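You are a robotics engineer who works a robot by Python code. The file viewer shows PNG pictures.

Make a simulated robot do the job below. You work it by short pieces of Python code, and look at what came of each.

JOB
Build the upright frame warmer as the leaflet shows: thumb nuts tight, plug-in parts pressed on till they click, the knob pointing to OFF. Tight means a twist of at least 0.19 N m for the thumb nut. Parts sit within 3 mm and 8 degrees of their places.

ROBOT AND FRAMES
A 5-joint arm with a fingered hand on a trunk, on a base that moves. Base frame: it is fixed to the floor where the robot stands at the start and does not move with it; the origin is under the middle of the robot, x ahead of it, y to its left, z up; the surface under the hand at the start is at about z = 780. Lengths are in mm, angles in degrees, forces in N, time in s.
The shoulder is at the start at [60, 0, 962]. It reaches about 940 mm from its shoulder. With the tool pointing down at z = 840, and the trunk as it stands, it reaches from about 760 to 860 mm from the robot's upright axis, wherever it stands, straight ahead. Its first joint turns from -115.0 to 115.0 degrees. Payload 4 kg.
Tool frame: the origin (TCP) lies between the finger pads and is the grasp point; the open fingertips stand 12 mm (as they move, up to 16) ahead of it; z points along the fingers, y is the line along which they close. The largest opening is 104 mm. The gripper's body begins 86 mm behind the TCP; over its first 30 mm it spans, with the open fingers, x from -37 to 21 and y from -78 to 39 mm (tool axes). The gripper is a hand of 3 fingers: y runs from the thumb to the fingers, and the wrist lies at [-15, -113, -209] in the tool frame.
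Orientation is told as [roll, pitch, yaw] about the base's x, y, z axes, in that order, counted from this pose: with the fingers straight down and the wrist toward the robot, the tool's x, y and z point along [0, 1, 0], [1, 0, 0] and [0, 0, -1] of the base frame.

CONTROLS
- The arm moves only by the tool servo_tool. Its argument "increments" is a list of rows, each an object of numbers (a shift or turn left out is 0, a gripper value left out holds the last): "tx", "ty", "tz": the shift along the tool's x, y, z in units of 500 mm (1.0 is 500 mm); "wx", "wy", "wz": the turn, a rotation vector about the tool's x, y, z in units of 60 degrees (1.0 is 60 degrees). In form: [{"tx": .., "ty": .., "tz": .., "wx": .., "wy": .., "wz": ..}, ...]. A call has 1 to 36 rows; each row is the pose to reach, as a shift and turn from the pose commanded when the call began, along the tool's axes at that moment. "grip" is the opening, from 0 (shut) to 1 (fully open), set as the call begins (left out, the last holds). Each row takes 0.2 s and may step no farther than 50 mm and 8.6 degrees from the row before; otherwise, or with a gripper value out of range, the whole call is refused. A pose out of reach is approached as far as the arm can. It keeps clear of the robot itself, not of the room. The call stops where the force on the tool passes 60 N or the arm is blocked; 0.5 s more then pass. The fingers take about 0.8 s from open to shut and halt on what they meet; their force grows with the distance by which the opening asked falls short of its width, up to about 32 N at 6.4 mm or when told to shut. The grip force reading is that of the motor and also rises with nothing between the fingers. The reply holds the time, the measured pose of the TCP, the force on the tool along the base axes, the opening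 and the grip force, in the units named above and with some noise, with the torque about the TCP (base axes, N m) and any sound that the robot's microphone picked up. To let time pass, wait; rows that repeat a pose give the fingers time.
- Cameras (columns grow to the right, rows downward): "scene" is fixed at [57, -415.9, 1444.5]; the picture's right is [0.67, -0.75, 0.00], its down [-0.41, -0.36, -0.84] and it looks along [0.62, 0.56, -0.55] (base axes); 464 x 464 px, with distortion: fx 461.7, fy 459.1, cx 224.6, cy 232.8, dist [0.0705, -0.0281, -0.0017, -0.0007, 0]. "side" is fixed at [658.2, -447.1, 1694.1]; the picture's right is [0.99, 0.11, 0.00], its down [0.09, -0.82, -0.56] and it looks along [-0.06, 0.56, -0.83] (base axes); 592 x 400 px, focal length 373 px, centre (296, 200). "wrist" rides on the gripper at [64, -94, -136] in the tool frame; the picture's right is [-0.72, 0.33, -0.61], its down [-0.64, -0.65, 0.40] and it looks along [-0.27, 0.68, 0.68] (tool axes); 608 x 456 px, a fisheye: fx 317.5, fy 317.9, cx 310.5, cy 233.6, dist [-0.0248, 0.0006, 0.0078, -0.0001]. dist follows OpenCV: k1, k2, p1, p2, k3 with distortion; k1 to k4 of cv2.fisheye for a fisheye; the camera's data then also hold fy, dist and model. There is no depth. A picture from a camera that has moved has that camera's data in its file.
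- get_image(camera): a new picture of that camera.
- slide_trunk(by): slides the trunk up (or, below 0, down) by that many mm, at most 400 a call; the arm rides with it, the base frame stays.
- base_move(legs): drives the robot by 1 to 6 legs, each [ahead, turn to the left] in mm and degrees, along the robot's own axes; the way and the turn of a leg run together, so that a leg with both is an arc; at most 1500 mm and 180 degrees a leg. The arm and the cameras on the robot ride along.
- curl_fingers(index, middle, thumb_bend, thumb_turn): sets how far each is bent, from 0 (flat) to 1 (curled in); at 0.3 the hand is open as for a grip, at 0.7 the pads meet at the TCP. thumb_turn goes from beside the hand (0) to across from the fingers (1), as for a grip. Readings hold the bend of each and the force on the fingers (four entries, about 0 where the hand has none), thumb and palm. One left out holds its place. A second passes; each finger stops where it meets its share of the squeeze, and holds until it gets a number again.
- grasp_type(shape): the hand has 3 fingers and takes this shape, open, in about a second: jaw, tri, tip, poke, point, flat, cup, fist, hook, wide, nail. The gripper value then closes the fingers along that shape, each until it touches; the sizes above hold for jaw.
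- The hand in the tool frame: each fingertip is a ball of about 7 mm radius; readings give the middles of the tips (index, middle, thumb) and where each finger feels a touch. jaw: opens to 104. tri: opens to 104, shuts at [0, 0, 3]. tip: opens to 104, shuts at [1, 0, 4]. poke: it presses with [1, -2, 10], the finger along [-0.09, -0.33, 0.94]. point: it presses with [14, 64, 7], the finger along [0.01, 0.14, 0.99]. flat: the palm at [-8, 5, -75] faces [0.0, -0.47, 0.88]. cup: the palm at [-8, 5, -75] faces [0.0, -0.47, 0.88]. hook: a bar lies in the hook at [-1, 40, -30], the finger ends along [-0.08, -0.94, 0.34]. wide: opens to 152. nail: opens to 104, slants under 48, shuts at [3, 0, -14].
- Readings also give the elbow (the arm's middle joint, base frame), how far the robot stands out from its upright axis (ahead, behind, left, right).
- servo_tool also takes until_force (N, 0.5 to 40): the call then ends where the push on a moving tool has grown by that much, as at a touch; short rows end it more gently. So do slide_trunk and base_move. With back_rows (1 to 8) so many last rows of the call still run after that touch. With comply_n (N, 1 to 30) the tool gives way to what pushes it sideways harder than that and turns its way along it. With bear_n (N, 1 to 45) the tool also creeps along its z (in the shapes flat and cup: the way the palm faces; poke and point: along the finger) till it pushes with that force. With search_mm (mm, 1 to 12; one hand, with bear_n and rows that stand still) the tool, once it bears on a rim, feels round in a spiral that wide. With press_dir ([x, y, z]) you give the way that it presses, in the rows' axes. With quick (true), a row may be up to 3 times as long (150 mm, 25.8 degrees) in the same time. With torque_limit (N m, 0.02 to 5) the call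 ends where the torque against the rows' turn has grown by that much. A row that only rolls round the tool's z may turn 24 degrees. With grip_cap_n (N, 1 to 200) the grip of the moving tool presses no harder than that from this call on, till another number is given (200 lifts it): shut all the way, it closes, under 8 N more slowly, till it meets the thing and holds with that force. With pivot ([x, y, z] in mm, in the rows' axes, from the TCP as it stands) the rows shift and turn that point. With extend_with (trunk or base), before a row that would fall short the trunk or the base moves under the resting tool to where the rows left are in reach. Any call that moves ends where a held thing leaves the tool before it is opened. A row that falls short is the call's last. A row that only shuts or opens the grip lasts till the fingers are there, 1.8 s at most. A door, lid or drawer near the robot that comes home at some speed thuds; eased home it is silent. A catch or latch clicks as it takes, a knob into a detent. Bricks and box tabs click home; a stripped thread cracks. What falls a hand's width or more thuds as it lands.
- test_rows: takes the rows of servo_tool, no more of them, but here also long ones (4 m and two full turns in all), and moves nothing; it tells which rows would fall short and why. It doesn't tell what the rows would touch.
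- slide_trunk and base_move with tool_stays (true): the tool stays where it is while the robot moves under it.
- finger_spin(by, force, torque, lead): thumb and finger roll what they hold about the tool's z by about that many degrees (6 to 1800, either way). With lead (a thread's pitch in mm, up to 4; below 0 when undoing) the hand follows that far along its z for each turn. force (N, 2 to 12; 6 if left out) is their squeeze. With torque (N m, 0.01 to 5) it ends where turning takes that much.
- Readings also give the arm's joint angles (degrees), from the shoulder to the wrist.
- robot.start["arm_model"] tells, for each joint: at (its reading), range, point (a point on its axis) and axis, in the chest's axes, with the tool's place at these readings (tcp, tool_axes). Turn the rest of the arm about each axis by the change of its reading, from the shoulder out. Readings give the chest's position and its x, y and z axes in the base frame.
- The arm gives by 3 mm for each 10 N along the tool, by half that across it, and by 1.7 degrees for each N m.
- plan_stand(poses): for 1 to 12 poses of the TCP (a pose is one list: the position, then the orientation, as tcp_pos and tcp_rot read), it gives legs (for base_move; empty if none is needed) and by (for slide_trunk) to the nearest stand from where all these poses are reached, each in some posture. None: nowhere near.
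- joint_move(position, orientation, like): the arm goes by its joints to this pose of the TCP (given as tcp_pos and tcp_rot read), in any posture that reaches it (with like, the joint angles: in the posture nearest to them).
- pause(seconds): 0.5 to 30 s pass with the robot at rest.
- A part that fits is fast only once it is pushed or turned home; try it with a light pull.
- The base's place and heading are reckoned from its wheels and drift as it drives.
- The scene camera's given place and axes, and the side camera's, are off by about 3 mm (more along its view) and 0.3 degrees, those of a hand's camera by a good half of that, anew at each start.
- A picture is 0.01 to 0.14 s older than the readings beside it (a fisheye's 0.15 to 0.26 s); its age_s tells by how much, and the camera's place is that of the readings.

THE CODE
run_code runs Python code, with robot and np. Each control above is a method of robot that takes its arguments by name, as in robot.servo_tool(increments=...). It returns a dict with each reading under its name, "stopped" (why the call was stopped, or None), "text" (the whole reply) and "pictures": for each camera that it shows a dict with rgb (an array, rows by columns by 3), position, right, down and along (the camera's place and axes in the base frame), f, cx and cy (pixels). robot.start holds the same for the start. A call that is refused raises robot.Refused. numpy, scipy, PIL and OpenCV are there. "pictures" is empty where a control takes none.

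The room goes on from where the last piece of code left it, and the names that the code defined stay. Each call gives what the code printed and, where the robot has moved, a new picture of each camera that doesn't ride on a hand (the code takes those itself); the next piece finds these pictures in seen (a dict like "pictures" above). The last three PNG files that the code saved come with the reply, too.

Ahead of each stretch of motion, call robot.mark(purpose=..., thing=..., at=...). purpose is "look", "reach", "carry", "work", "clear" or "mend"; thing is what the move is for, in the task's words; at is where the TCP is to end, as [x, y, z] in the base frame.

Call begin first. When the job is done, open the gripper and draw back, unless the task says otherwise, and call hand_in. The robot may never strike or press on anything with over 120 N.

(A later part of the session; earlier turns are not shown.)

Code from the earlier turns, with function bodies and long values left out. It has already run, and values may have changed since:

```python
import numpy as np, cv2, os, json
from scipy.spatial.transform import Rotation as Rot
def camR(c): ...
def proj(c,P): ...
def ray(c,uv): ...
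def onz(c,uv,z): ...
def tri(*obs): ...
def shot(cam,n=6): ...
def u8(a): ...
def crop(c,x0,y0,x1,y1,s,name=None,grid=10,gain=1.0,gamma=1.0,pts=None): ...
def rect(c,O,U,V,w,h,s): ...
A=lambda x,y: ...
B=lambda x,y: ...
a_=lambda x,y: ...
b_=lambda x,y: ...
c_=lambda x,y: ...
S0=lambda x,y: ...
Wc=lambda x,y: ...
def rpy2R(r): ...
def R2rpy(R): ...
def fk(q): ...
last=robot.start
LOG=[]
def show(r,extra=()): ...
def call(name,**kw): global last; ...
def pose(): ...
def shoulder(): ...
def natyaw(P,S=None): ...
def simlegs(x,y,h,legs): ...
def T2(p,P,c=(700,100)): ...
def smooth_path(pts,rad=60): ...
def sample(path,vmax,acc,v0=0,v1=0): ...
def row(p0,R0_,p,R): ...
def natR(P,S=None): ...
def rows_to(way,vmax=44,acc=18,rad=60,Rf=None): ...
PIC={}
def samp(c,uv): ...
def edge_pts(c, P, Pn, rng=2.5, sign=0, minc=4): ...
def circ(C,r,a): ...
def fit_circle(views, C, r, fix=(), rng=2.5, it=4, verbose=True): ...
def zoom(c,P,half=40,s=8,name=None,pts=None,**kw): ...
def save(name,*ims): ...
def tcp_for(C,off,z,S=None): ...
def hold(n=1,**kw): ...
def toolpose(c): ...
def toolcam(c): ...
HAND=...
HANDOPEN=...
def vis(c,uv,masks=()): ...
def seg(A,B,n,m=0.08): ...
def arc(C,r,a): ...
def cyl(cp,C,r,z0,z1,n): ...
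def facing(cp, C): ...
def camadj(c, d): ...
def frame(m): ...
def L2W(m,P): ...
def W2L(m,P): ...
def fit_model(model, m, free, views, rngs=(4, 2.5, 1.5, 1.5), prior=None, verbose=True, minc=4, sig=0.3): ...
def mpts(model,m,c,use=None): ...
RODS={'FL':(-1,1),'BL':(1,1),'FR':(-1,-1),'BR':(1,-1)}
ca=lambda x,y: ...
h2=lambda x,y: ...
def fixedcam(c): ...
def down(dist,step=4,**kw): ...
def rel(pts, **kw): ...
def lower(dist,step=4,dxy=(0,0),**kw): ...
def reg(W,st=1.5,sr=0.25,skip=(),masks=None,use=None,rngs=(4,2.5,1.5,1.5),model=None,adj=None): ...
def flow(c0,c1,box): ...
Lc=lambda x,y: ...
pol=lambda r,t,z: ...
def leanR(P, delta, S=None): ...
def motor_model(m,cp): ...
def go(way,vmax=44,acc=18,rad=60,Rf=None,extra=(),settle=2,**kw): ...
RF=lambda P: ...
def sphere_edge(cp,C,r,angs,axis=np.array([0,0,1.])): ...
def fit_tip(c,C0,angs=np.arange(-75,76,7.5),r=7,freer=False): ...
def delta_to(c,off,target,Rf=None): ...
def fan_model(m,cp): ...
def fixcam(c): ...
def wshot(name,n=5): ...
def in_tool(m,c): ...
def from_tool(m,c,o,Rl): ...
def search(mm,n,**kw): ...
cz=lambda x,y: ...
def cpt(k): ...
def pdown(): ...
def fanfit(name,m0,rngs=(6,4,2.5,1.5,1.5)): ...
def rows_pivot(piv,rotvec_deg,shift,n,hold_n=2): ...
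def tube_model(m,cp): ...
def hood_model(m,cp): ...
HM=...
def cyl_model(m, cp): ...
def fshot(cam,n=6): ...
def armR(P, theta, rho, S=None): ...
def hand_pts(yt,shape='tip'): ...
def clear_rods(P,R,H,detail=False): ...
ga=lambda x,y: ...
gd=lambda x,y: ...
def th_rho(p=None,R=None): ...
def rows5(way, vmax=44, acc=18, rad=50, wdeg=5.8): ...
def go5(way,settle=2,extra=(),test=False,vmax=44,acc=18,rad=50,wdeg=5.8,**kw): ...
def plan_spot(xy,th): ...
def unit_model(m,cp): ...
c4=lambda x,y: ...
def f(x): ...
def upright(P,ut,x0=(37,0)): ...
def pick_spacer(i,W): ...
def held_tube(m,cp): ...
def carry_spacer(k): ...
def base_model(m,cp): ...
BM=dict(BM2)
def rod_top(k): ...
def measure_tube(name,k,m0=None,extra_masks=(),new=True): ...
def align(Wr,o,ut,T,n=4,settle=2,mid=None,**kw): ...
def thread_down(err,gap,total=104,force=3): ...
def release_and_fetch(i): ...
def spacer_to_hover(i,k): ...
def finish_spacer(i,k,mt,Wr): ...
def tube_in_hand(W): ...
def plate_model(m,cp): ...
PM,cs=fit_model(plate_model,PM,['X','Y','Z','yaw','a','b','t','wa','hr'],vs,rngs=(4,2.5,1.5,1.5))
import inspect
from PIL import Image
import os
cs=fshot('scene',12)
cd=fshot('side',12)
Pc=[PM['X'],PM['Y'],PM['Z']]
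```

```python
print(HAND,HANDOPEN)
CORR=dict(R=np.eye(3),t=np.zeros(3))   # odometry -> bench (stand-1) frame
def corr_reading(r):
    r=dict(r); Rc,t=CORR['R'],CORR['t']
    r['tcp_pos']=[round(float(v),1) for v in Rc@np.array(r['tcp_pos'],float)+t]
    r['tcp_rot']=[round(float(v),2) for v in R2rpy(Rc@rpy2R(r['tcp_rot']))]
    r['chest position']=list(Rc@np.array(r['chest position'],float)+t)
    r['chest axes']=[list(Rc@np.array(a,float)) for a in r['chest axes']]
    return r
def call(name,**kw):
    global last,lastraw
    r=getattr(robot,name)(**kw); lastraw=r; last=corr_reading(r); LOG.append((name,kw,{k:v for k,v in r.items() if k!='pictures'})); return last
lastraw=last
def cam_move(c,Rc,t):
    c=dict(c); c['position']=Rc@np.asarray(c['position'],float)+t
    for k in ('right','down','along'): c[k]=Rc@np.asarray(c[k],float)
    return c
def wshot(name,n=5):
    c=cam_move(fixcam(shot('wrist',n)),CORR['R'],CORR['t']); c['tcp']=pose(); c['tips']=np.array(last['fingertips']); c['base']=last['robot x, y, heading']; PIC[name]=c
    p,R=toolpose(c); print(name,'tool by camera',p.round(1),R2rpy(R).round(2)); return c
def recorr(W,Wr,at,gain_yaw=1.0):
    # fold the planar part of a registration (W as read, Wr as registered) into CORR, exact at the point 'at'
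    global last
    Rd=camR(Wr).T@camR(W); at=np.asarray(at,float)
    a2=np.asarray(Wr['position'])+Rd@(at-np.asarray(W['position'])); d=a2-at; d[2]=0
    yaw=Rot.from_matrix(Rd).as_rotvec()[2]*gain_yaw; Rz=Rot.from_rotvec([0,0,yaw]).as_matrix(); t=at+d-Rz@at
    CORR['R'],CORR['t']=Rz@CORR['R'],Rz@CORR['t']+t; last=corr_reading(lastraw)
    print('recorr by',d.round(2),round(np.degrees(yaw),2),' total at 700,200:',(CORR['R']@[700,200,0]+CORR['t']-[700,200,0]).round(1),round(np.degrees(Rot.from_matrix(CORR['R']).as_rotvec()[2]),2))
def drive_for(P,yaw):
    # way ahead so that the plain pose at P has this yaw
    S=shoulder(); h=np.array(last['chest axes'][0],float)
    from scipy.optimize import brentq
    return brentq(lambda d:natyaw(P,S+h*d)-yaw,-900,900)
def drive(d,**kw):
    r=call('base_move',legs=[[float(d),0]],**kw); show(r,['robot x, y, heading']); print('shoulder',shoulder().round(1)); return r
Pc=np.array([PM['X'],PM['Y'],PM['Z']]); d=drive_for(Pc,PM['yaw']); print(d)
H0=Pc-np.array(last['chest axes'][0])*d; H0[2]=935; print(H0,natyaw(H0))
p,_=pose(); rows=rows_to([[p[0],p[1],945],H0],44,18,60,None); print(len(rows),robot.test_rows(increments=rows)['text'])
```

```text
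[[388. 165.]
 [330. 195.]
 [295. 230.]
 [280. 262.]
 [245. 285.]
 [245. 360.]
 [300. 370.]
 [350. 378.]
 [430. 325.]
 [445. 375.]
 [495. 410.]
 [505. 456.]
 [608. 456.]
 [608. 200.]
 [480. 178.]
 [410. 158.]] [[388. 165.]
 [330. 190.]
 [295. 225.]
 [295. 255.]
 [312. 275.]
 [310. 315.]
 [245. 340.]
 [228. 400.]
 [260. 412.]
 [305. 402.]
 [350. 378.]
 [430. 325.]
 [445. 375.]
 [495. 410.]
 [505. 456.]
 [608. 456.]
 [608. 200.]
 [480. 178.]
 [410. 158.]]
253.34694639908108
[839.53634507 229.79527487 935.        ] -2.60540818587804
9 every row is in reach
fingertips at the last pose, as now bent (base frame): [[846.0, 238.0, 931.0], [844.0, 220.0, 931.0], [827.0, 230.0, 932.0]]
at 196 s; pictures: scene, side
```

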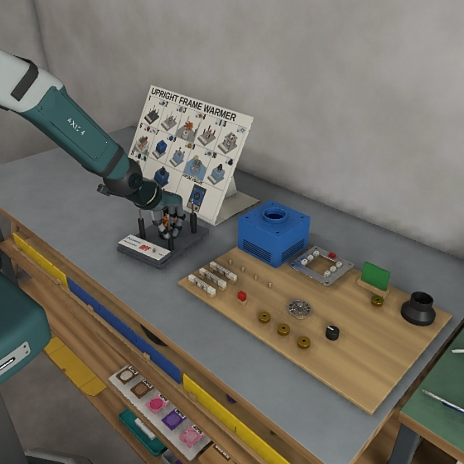

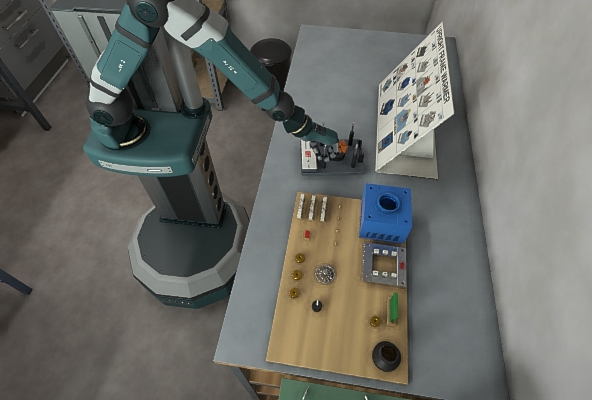

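```python
p,_=pose()
robot.mark(purpose='clear',thing='spacer',at=[p[0],p[1],945])
hold(1,grip=0.26)
assert last['gripper_width']>18
robot.mark(purpose='reach',thing='heater frame',at=[837,-23.5,935])
go([[p[0],p[1],945],H0],rad=40,settle=0)
drive(d)
r=call('grasp_type',shape='wide'); show(r,['fingertips','bend'])
W=wshot('p_h'); save('a.png',crop(W,0,0,608,456,2,gamma=0.8,grid=50,pts=mpts(plate_model,PM,W)))
```

```text
stopped=None | time=197.3 | tcp_pos=[660.4, 288.4, 844.3] | tcp_rot=[-0.8, -3.3, 3.8] | contact_force=[0.2, -0.4, 0.0] | ft_torque=[0.03, 0.0, -0.03] | gripper_width=26.8 | grip_force=0.1 | fingertips=[[9.2, 21.7, 4.0], [-7.6, 20.7, 3.9], [-0.6, -22.1, 2.9]] | finger forces=[0.0, 0.1, 0.1, 0.1, 0.0, 0.0]
   > mean force: [-0.19, 0.03, 0.3]
   > joints allow a turn about the tool's z of: [0.0, 0.0]
stopped=None | time=199.6 | tcp_pos=[838.9, 229.9, 933.1] | tcp_rot=[-0.1, -0.1, -2.5] | contact_force=[0.3, 0.6, 0.9] | ft_torque=[0.02, 0.04, -0.03] | gripper_width=26.9 | grip_force=0.1
   > joints allow a turn about the tool's z of: [0.0, 0.0]
stopped=None | time=201.6 | tcp_pos=[834.9, -21.2, 935.7] | tcp_rot=[-0.1, -0.2, -2.4] | contact_force=[0.2, -0.1, -0.3] | ft_torque=[-0.01, 0.01, -0.01] | gripper_width=26.9 | grip_force=0.0 | robot x, y, heading=[84.8, 54.9, -90.2]
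shoulder [  88.    -3.8 1032.5]
stopped=None | time=202.5 | tcp_pos=[836.0, -21.1, 934.7] | tcp_rot=[-0.1, -0.2, -2.4] | contact_force=[-0.2, 0.2, 0.5] | ft_torque=[0.0, 0.02, 0.02] | gripper_width=149.4 | grip_force=0.0 | fingertips=[[6.2, 81.2, -13.4], [-11.0, 81.0, -11.7], [-2.5, -82.6, -12.8]] | bend=[0.15, 0.17, 0.0, 1.0]
p_h tool by camera [835.8 -22.2 935.9] [-0.06 -0.23 -2.27]
at 202 s; pictures: scene, side, a.png
```

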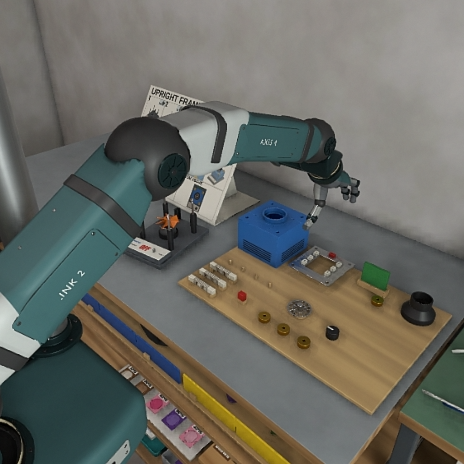

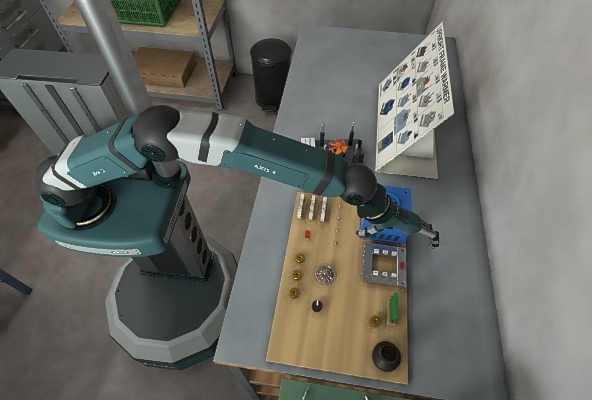

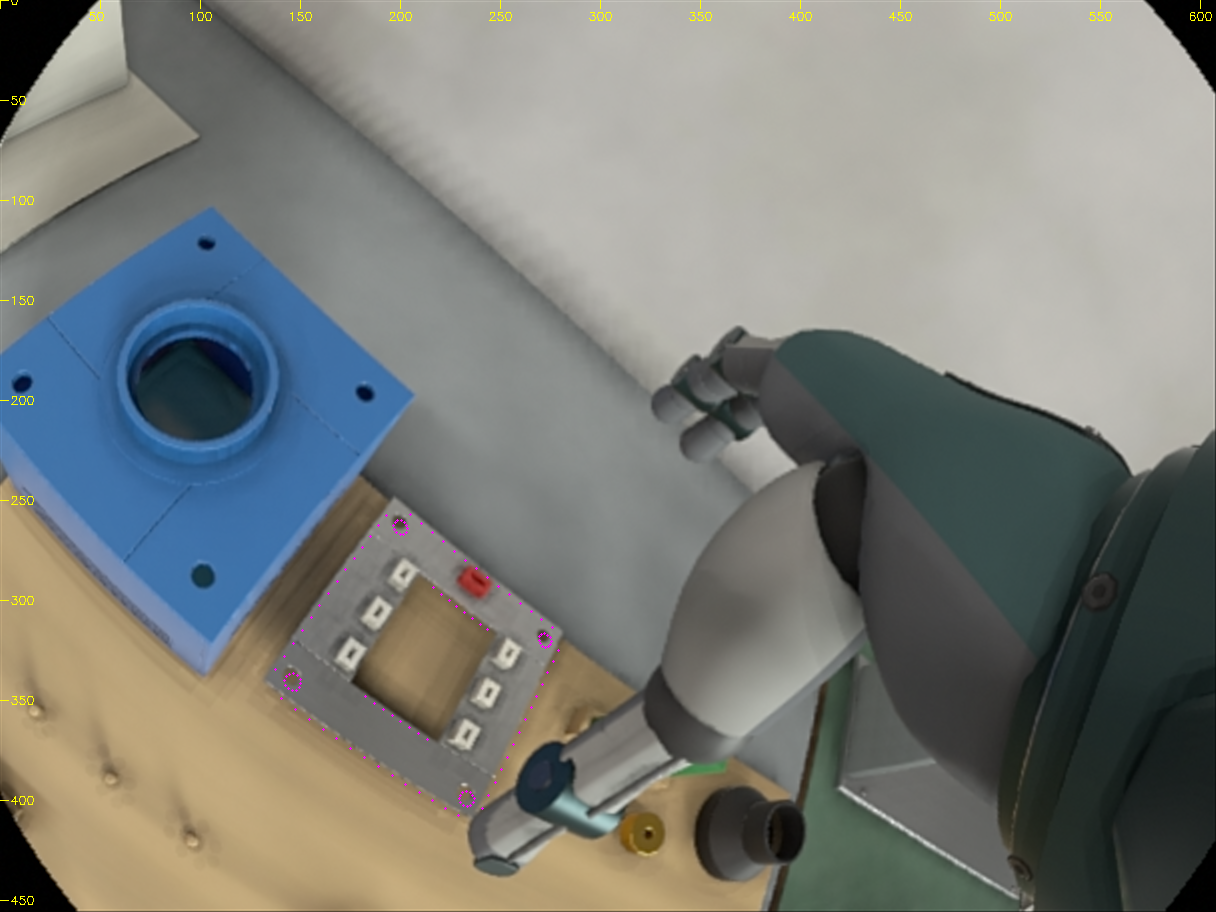

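```python
W=PIC['p_h']
HANDW=np.array([[388,160],[360,160],[322,195],[335,235],[370,240],[330,330],[280,365],[232,405],[235,440],[300,430],[400,380],[430,330],[445,375],[505,456],[608,456],[608,200],[480,178],[410,158]],float)
PM['t']=1.5
m,cc=fit_model(plate_model,PM,['X','Y','Z','yaw'],[dict(cam=W,masks=[HANDW])])
Wr=reg_=None
PM1=m
save('a.png',zoom(W,Pc,100,5,gamma=0.8,pts=mpts(plate_model,m,W)),)
save('b.png',crop(W,40,130,160,250,9,gamma=0.7))
hm=dict(HM); hm.update(X=835,Y=114,Z=788.5,nr=28,ni=24.5)
hm,_=fit_model(hood_model,hm,['X','Y','Z','yaw','nr','ni','nh','hr'],[dict(cam=W,masks=[HANDW])],rngs=(5,3,2,1.5))
save('c.png',crop(W,0,90,220,350,4.5,gamma=0.8,pts=mpts(hood_model,hm,W)))
```

```text
{'X': '838.78±0.21', 'Y': '-21.53±0.13', 'Z': '805.24±0.44', 'yaw': '-2.45±0.11'}
  view n 118 med 0.22 adj [0. 0. 0. 0. 0. 0.]
{'X': '837.00±0.12', 'Y': '115.56±0.10', 'Z': '789.83±0.23', 'yaw': '-2.55±0.08', 'nr': '25.85±0.24', 'ni': '25.73±0.21', 'nh': '9.38±0.54', 'hr': '3.76±0.14'}
  view n 138 med 0.16 adj [0. 0. 0. 0. 0. 0.]
at 202 s; pictures: a.png, b.png, c.png
```

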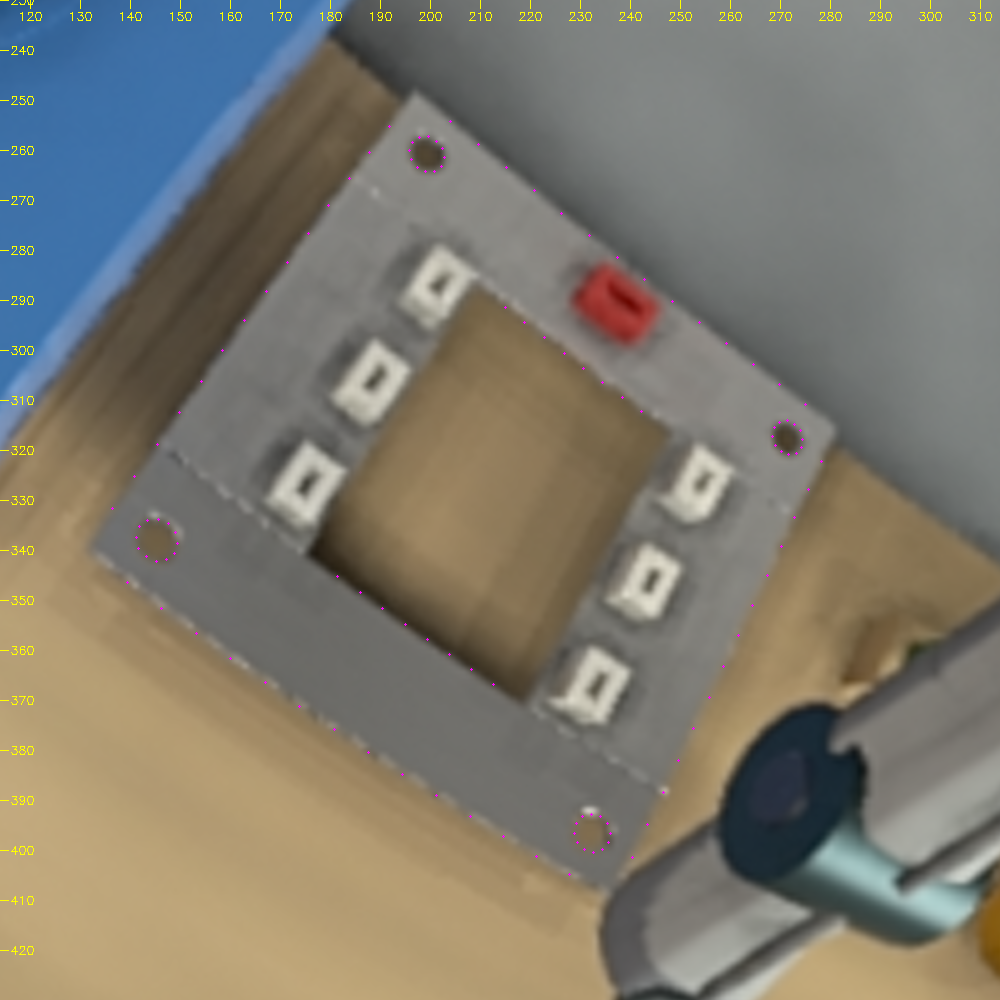

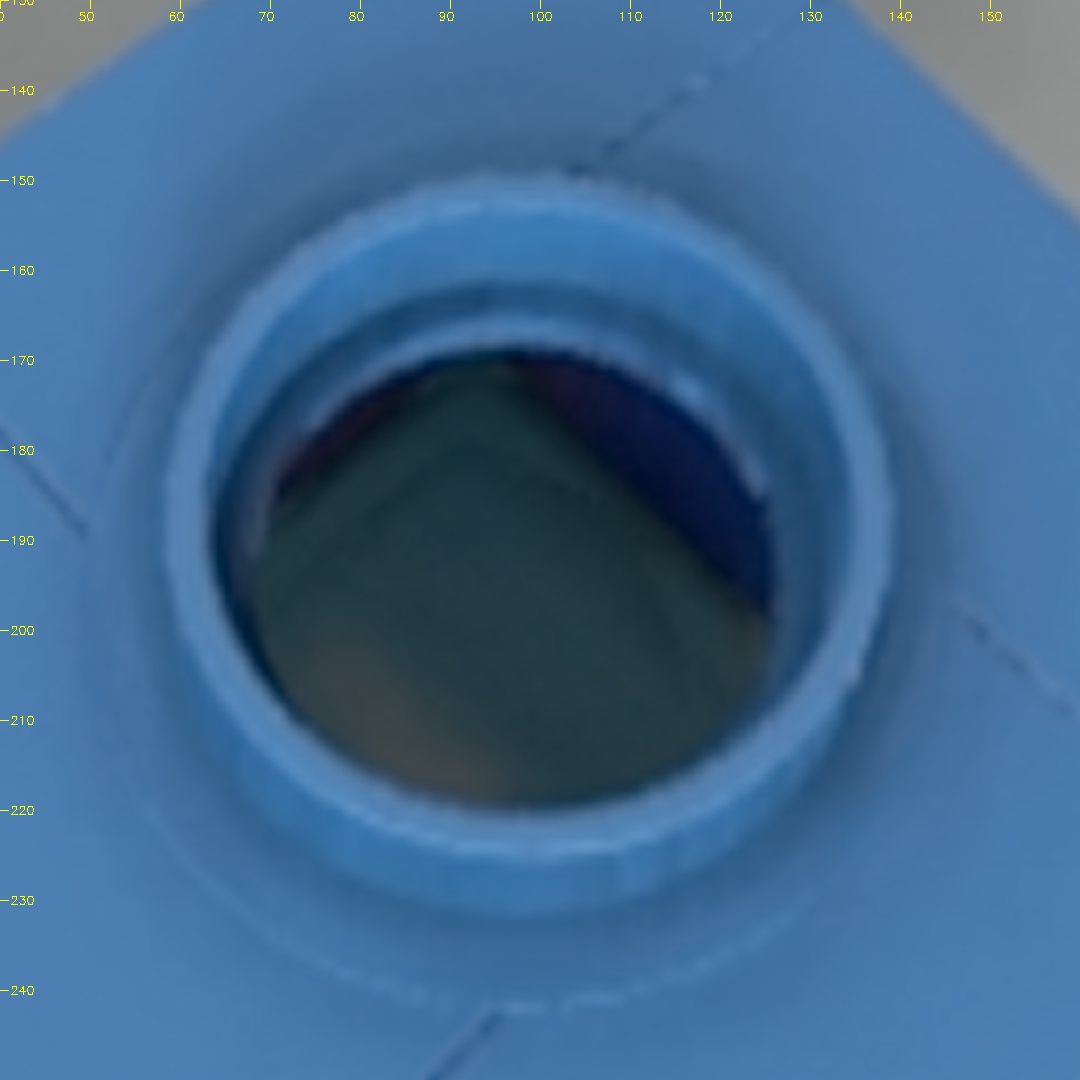

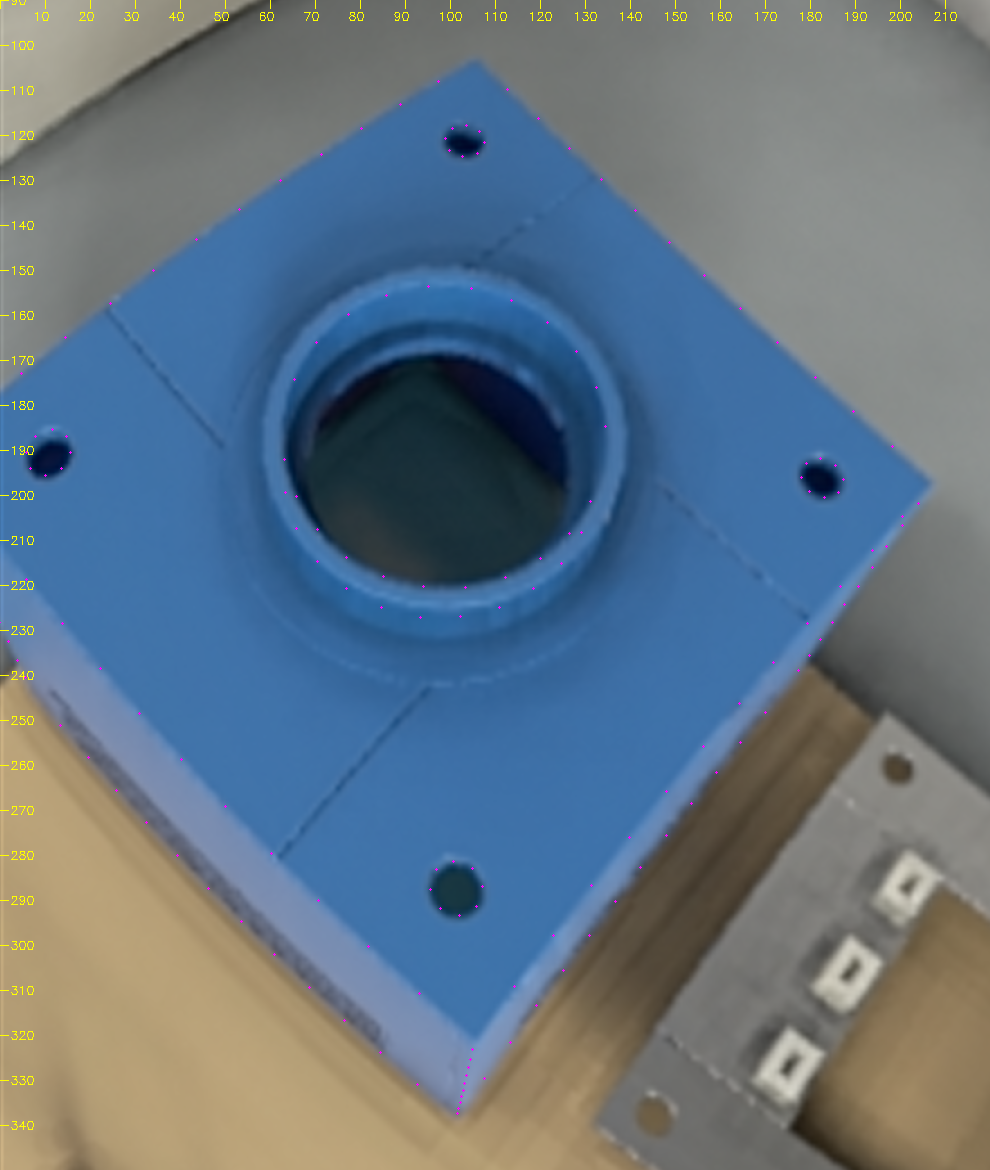

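```python
W=PIC['p_h']
robot.mark(purpose='reach',thing='heater frame',at=[838.8,-21.5,806])
d=delta_to(W,[0,0,0],[PM1['X'],PM1['Y']+1,826]); p,_=pose()
go([p+d],grip=0.82,extra=['fingertips','bend'])
W=wshot('p_l')
m,cc=fit_model(plate_model,PM1,['X','Y','Z','yaw'],[dict(cam=W,masks=[HANDW,HANDOPEN])]); PM2=m
print(in_tool(m,W))
save('a.png',crop(W,100,120,460,456,3,gamma=0.8,pts=mpts(plate_model,m,W)))
```

```text
stopped=None | time=204.3 | tcp_pos=[839.2, -18.7, 823.1] | tcp_rot=[0.0, -0.1, -2.4] | contact_force=[-0.5, -0.7, 1.1] | ft_torque=[-0.02, -0.02, -0.02] | gripper_width=123.1 | grip_force=0.1 | fingertips=[[5.8, 69.0, -3.4], [-10.6, 70.0, -2.0], [-0.1, -68.6, -3.9]] | bend=[0.25, 0.24, 0.0, 0.99]
   > mean force: [-0.35, 0.13, 0.13]
   > joints allow a turn about the tool's z of: [0.0, 0.0]
p_l tool by camera [838.4 -19.6 825. ] [-0.05 -0.06 -2.25]
{'X': '839.36±0.25', 'Y': '-20.93±0.11', 'Z': '804.28±0.40', 'yaw': '-2.17±0.16'}
  view n 49 med 0.22 adj [0. 0. 0. 0. 0. 0.]
(array([-1.25065657,  1.01769316, 20.75522838]), array([[ 1.46839382e-03,  9.99998482e-01, -9.37591956e-04],
       [ 9.99998399e-01, -1.46743370e-03,  1.02389049e-03],
       [ 1.02251309e-03, -9.39093929e-04, -9.99999036e-01]]))
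at 204 s; pictures: scene, side, a.png
```

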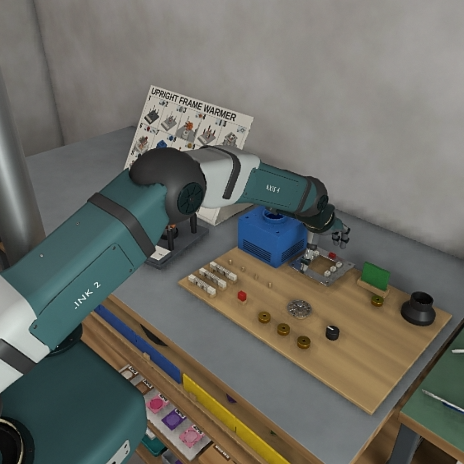

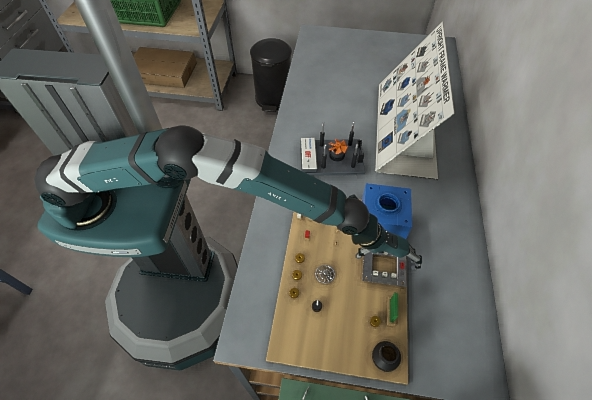

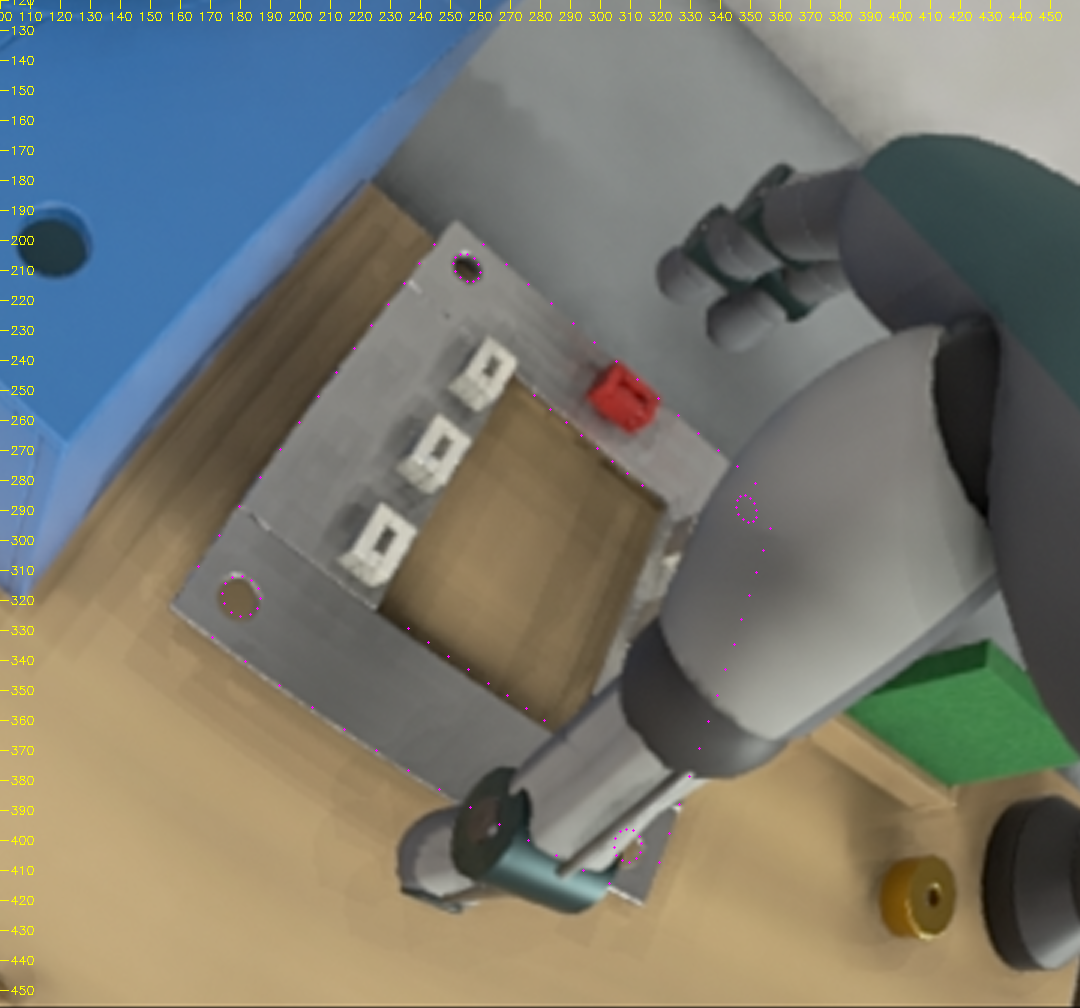

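```python
lower(21.7,step=8,dxy=(0.3,-0.3),until_force=4)
hold(2,grip=0.6,grip_cap_n=16)
print(last['touch'])
W=wshot('p_g')
m,cc=fit_model(plate_model,PM2,['X','Y','Z','yaw','rx','ry'] if 0 else ['X','Y','Z','yaw'],[dict(cam=W,masks=[HANDW,HANDOPEN])]); PM3=m
print(in_tool(m,W))
save('a.png',crop(W,100,120,460,456,3,gamma=0.8,pts=mpts(plate_model,m,W)))
```

```text
stopped=None | time=205.7 | tcp_pos=[839.0, -21.0, 802.8] | tcp_rot=[-0.1, -0.1, -2.4] | contact_force=[0.3, 1.0, -0.2] | ft_torque=[-0.02, 0.02, -0.01] | gripper_width=123.1 | grip_force=0.0
   > joints allow a turn about the tool's z of: [0.0, 0.0]
stopped=None | time=207.0 | tcp_pos=[838.8, -21.0, 804.5] | tcp_rot=[0.0, -0.6, -2.2] | contact_force=[-0.6, -1.2, 3.5] | ft_torque=[0.02, -0.18, 0.01] | gripper_width=106.6 | grip_force=16.3 | fingertips=[[6.7, 58.6, 1.9], [-10.9, 59.0, 2.9], [-0.3, -61.3, 1.2]] | finger forces=[14.2, 4.3, 0.0, 0.0, 17.8, 0.1]
   > mean force: [0.04, -0.24, 1.44]
   > touch: [[6.5, 54.6, 2.3], [-10.0, 54.1, 3.2], [0.2, -56.0, 0.9]]
   > joints allow a turn about the tool's z of: [0.0, 0.0]
[[6.5, 54.6, 2.3], [-10.0, 54.1, 3.2], [0.2, -56.0, 0.9]]
p_g tool by camera [838.5 -19.  804.9] [ 0.01 -0.5  -2.31]
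{'X': '838.28±0.24', 'Y': '-19.91±0.10', 'Z': '802.83±0.36', 'yaw': '-2.52±0.15'}
  view n 40 med 0.14 adj [0. 0. 0. 0. 0. 0.]
(array([-0.92492452, -0.24217652,  2.05326169]), array([[-3.68384207e-03,  9.99993187e-01,  2.35765971e-04],
       [ 9.99955048e-01,  3.68164151e-03,  8.73765572e-03],
       [ 8.73672818e-03,  2.67943517e-04, -9.99961798e-01]]))
at 207 s; pictures: scene, side, a.png
```

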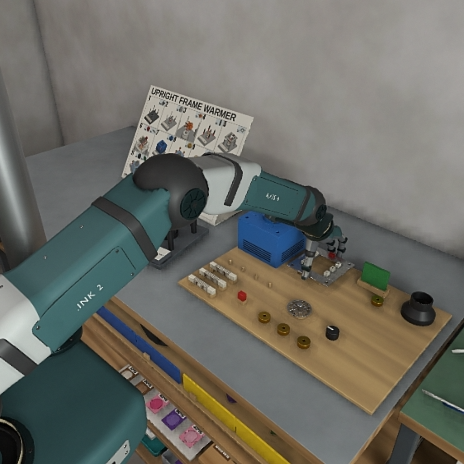

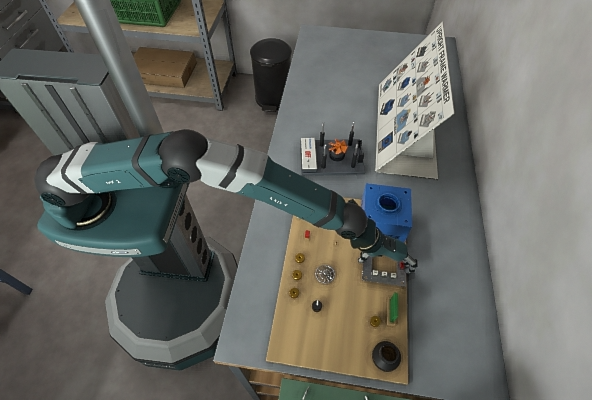

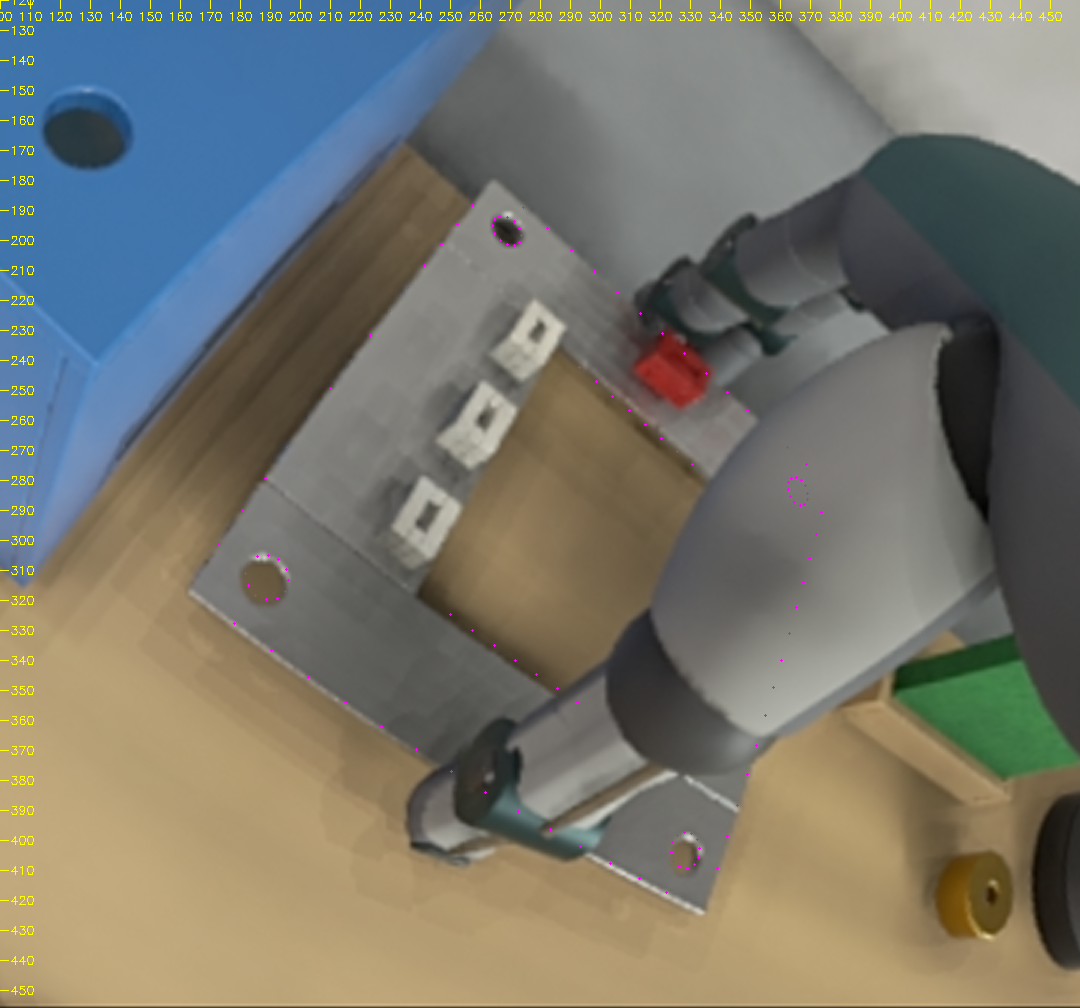

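```python
T=np.array([BM['X'],BM['Y'],928.])
d=drive_for(T,BM['yaw']); H0=T-np.array(last['chest axes'][0])*d; print(d,H0)
robot.mark(purpose='carry',thing='heater frame',at=list(T))
p,_=pose()
go([[p[0],p[1],926],H0],vmax=36,acc=9,rad=45,extra=['fingertips','finger forces','touch'])
W=wshot('p_c')
o,Rl=in_tool(PM3,PIC['p_g']); m0=from_tool(PM3,W,o,Rl)
m,cc=fit_model(plate_model,m0,['X','Y','Z','yaw','rx','ry'],[dict(cam=W,masks=[HANDW])]); print(in_tool(m,W))
save('a.png',crop(W,100,120,460,456,3,gamma=0.8,pts=mpts(plate_model,m,W)))
```

```text
-249.0323602056733 [696.5019392   91.86993161 928.        ]
stopped=stopped in row 4: the held thing left the tool; the commanded pose is now the measured one | time=208.2 | tcp_pos=[838.5, -19.5, 828.6] | tcp_rot=[0.0, -0.1, -2.3] | contact_force=[-1.1, -1.1, -0.7] | ft_torque=[-0.01, -0.02, -0.01] | gripper_width=93.0 | grip_force=0.0 | fingertips=[[6.2, 51.1, 4.7], [-10.5, 53.5, 4.5], [-0.3, -52.8, 3.1]] | finger forces=[0.0, 0.0, 0.0, 0.1, 0.0, 0.0] | touch=None
   > joints allow a turn about the tool's z of: [0.0, 0.0]
   > stopped in row 4: the held thing left the tool; the commanded pose is now the measured one
p_c tool by camera [837.7 -20.5 828.5] [-0.06 -0.11 -2.28]
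{'X': '838.73±1.35', 'Y': '-21.72±0.29', 'Z': '825.31±2.59', 'yaw': '-3.27±0.37', 'rx': '-9.09±0.85', 'ry': '0.50±1.80'}
  view n 20 med 0.19 adj [0. 0. 0. 0. 0. 0.]
(array([-1.1989083 ,  1.11621525,  3.2176347 ]), array([[-0.01738507,  0.98749121,  0.15671267],
       [ 0.99979326,  0.01551614,  0.0131414 ],
       [ 0.01054544,  0.15690874, -0.9875568 ]]))
at 208 s; pictures: scene, side, a.png
```

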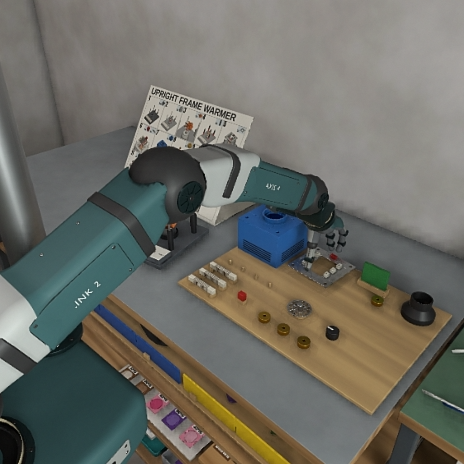

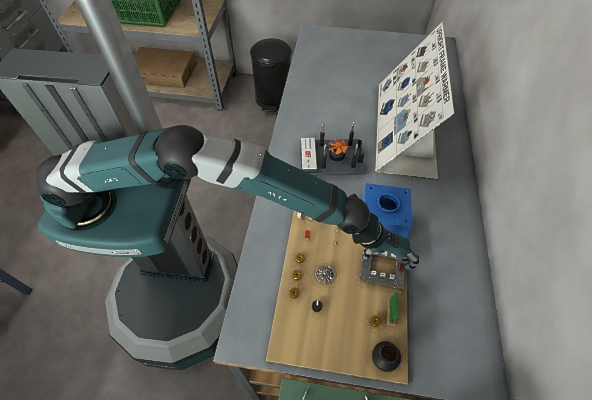

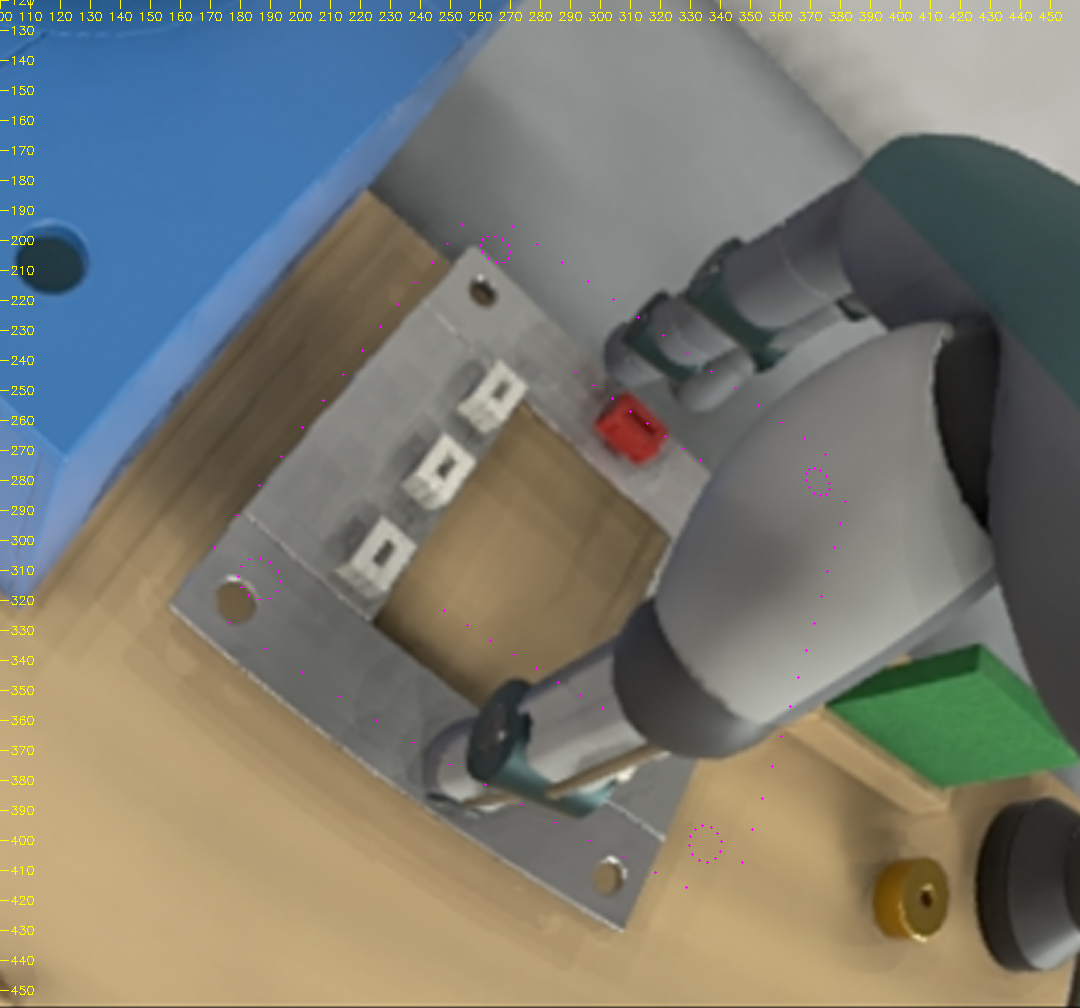

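```python
W=PIC['p_c']
# holes picked in the picture
uv={'FL':(178.5,320.5),'BL':(261,217),'FR':(303,413)}
from scipy.optimize import least_squares
def hole_fit(W,uv,m0,free=('X','Y','Z','yaw','rx','ry'),w=0.02):
    m0=dict(m0); m0.setdefault('rx',0); m0.setdefault('ry',0)
    def f(x):
        m=dict(m0); m.update(zip(free,x)); return np.concatenate([proj(W,L2W(m,np.array([[46*RODS[k][0],46*RODS[k][1],0]],float)))[0]-np.array(v) for k,v in uv.items()]+[w*(x-np.array([m0[k] for k in free]))])
    s=least_squares(f,[m0[k] for k in free]); m=dict(m0); m.update(zip(free,s.x)); print({k:round(m[k],2) for k in free},s.fun.round(1)[:2*len(uv)]); return m
m=hole_fit(W,uv,PM2)
HANDW2=np.array([[388,160],[345,195],[300,230],[300,252],[335,262],[330,280],[305,335],[238,360],[238,395],[300,397],[360,375],[430,330],[445,375],[505,456],[608,456],[608,200],[480,178],[410,158]],float)
m,cc=fit_model(plate_model,m,['X','Y','Z','yaw','rx','ry'],[dict(cam=W,masks=[HANDW2])]); PM4=m; print(in_tool(m,W))
save('a.png',crop(W,100,120,460,456,3,gamma=0.8,pts=mpts(plate_model,m,W)))
cs=fshot('scene',8); cd=fshot('side',8)
save('b.png',zoom(cs,Pc,45,7,gamma=0.8),zoom(cd,Pc,45,7,gamma=0.8))
for n,kw,r in LOG[-3:]: print(n,{k:v for k,v in kw.items() if k!='increments'},r['text'],'\n')
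```

```text
{'X': np.float64(833.43), 'Y': np.float64(-24.4), 'Z': np.float64(807.19), 'yaw': np.float64(-6.25), 'rx': np.float64(1.07), 'ry': np.float64(0.44)} [-0.  0.  0.  0. -0. -0.]
{'X': '835.39±0.21', 'Y': '-24.98±0.12', 'Z': '804.90±0.35', 'yaw': '-6.23±0.14', 'rx': '-1.61±0.51', 'ry': '-1.52±0.39'}
  view n 77 med 0.3 adj [0. 0. 0. 0. 0. 0.]
(array([-4.56750157, -2.13165275, 23.61813733]), array([[-0.06905746,  0.99719488,  0.02886936],
       [ 0.9973078 ,  0.06972283, -0.022713  ],
       [-0.02466214,  0.02722314, -0.99932511]]))
servo_tool {'until_force': 4} time: 205.7
tcp_pos: [839.0, -21.0, 802.8]
tcp_rot: [-0.1, -0.1, -2.4]
contact_force: [0.3, 1.0, -0.2]
ft_torque: [-0.02, 0.02, -0.01]
gripper_width: 123.1
grip_force: 0.0
shape: wide
bend: [0.25, 0.24, 0.0, 0.99]
finger forces: [0.1, 0.1, 0.0, 0.0, 0.0, 0.1]
fingertips: [[5.8, 69.0, -3.4], [-10.6, 70.0, -2.0], [-0.1, -68.6, -3.9]]
joint angles: [-88.0, 60.9, 0.0, 60.5, 0.0, 21.5, -0.1]
elbow: [404.3, -15.7, 1167.7]
joints allow a turn about the tool's z of: [0.0, 0.0]
trunk travel left (down, up): [-545.0, 445.0]
robot x, y, heading: [84.8, 55.1, -90.2]
stands out: [286.0, 286.0, 835.0, 326.0]
chest position: [88.5, 56.7, 1032.5]
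chest axes: [[-0.0072, -1.0, 0.0], [1.0, -0.0072, -0.0003], [0.0003, 0.0, 1.0]] 

servo_tool {'grip': 0.6, 'grip_cap_n': 16} time: 207.0
tcp_pos: [838.8, -21.0, 804.5]
tcp_rot: [0.0, -0.6, -2.2]
contact_force: [-0.6, -1.2, 3.5]
mean force: [0.04, -0.24, 1.44]
ft_torque: [0.02, -0.18, 0.01]
gripper_width: 106.6
grip_force: 16.3
shape: wide
bend: [0.29, 0.3, 0.36, 0.97]
finger forces: [14.2, 4.3, 0.0, 0.0, 17.8, 0.1]
fingertips: [[6.7, 58.6, 1.9], [-10.9, 59.0, 2.9], [-0.3, -61.3, 1.2]]
touch: [[6.5, 54.6, 2.3], [-10.0, 54.1, 3.2], [0.2, -56.0, 0.9]]
joint angles: [-88.1, 60.7, 0.0, 60.8, 0.0, 21.0, 0.0]
elbow: [399.8, -15.1, 1166.6]
joints allow a turn about the tool's z of: [0.0, 0.0]
trunk travel left (down, up): [-545.0, 445.0]
robot x, y, heading: [84.8, 55.1, -90.2]
stands out: [286.0, 286.0, 828.0, 326.0]
chest position: [88.2, 56.7, 1032.6]
chest axes: [[-0.0073, -1.0, 0.0], [1.0, -0.0073, 0.0], [0.0, 0.0, 1.0]] 

servo_tool {} time: 208.2
tcp_pos: [838.5, -19.5, 828.6]
tcp_rot: [0.0, -0.1, -2.3]
contact_force: [-1.1, -1.1, -0.7]
ft_torque: [-0.01, -0.02, -0.01]
gripper_width: 93.0
grip_force: 0.0
shape: wide
bend: [0.34, 0.35, 0.36, 0.98]
finger forces: [0.0, 0.0, 0.0, 0.1, 0.0, 0.0]
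fingertips: [[6.2, 51.1, 4.7], [-10.5, 53.5, 4.5], [-0.3, -52.8, 3.1]]
joint angles: [-88.1, 58.7, 0.0, 60.5, 0.0, 23.7, 0.0]
elbow: [398.1, -16.3, 1175.7]
joints allow a turn about the tool's z of: [0.0, 0.0]
trunk travel left (down, up): [-545.0, 445.0]
robot x, y, heading: [84.8, 55.1, -90.2]
stands out: [286.0, 286.0, 825.0, 326.0]
chest position: [88.0, 57.3, 1032.7]
chest axes: [[-0.0072, -1.0, 0.0001], [1.0, -0.0072, 0.0002], [-0.0002, 0.0001, 1.0]]
stopped in row 4: the held thing left the tool; the commanded pose is now the measured one
at 208 s; pictures: a.png, b.png
```

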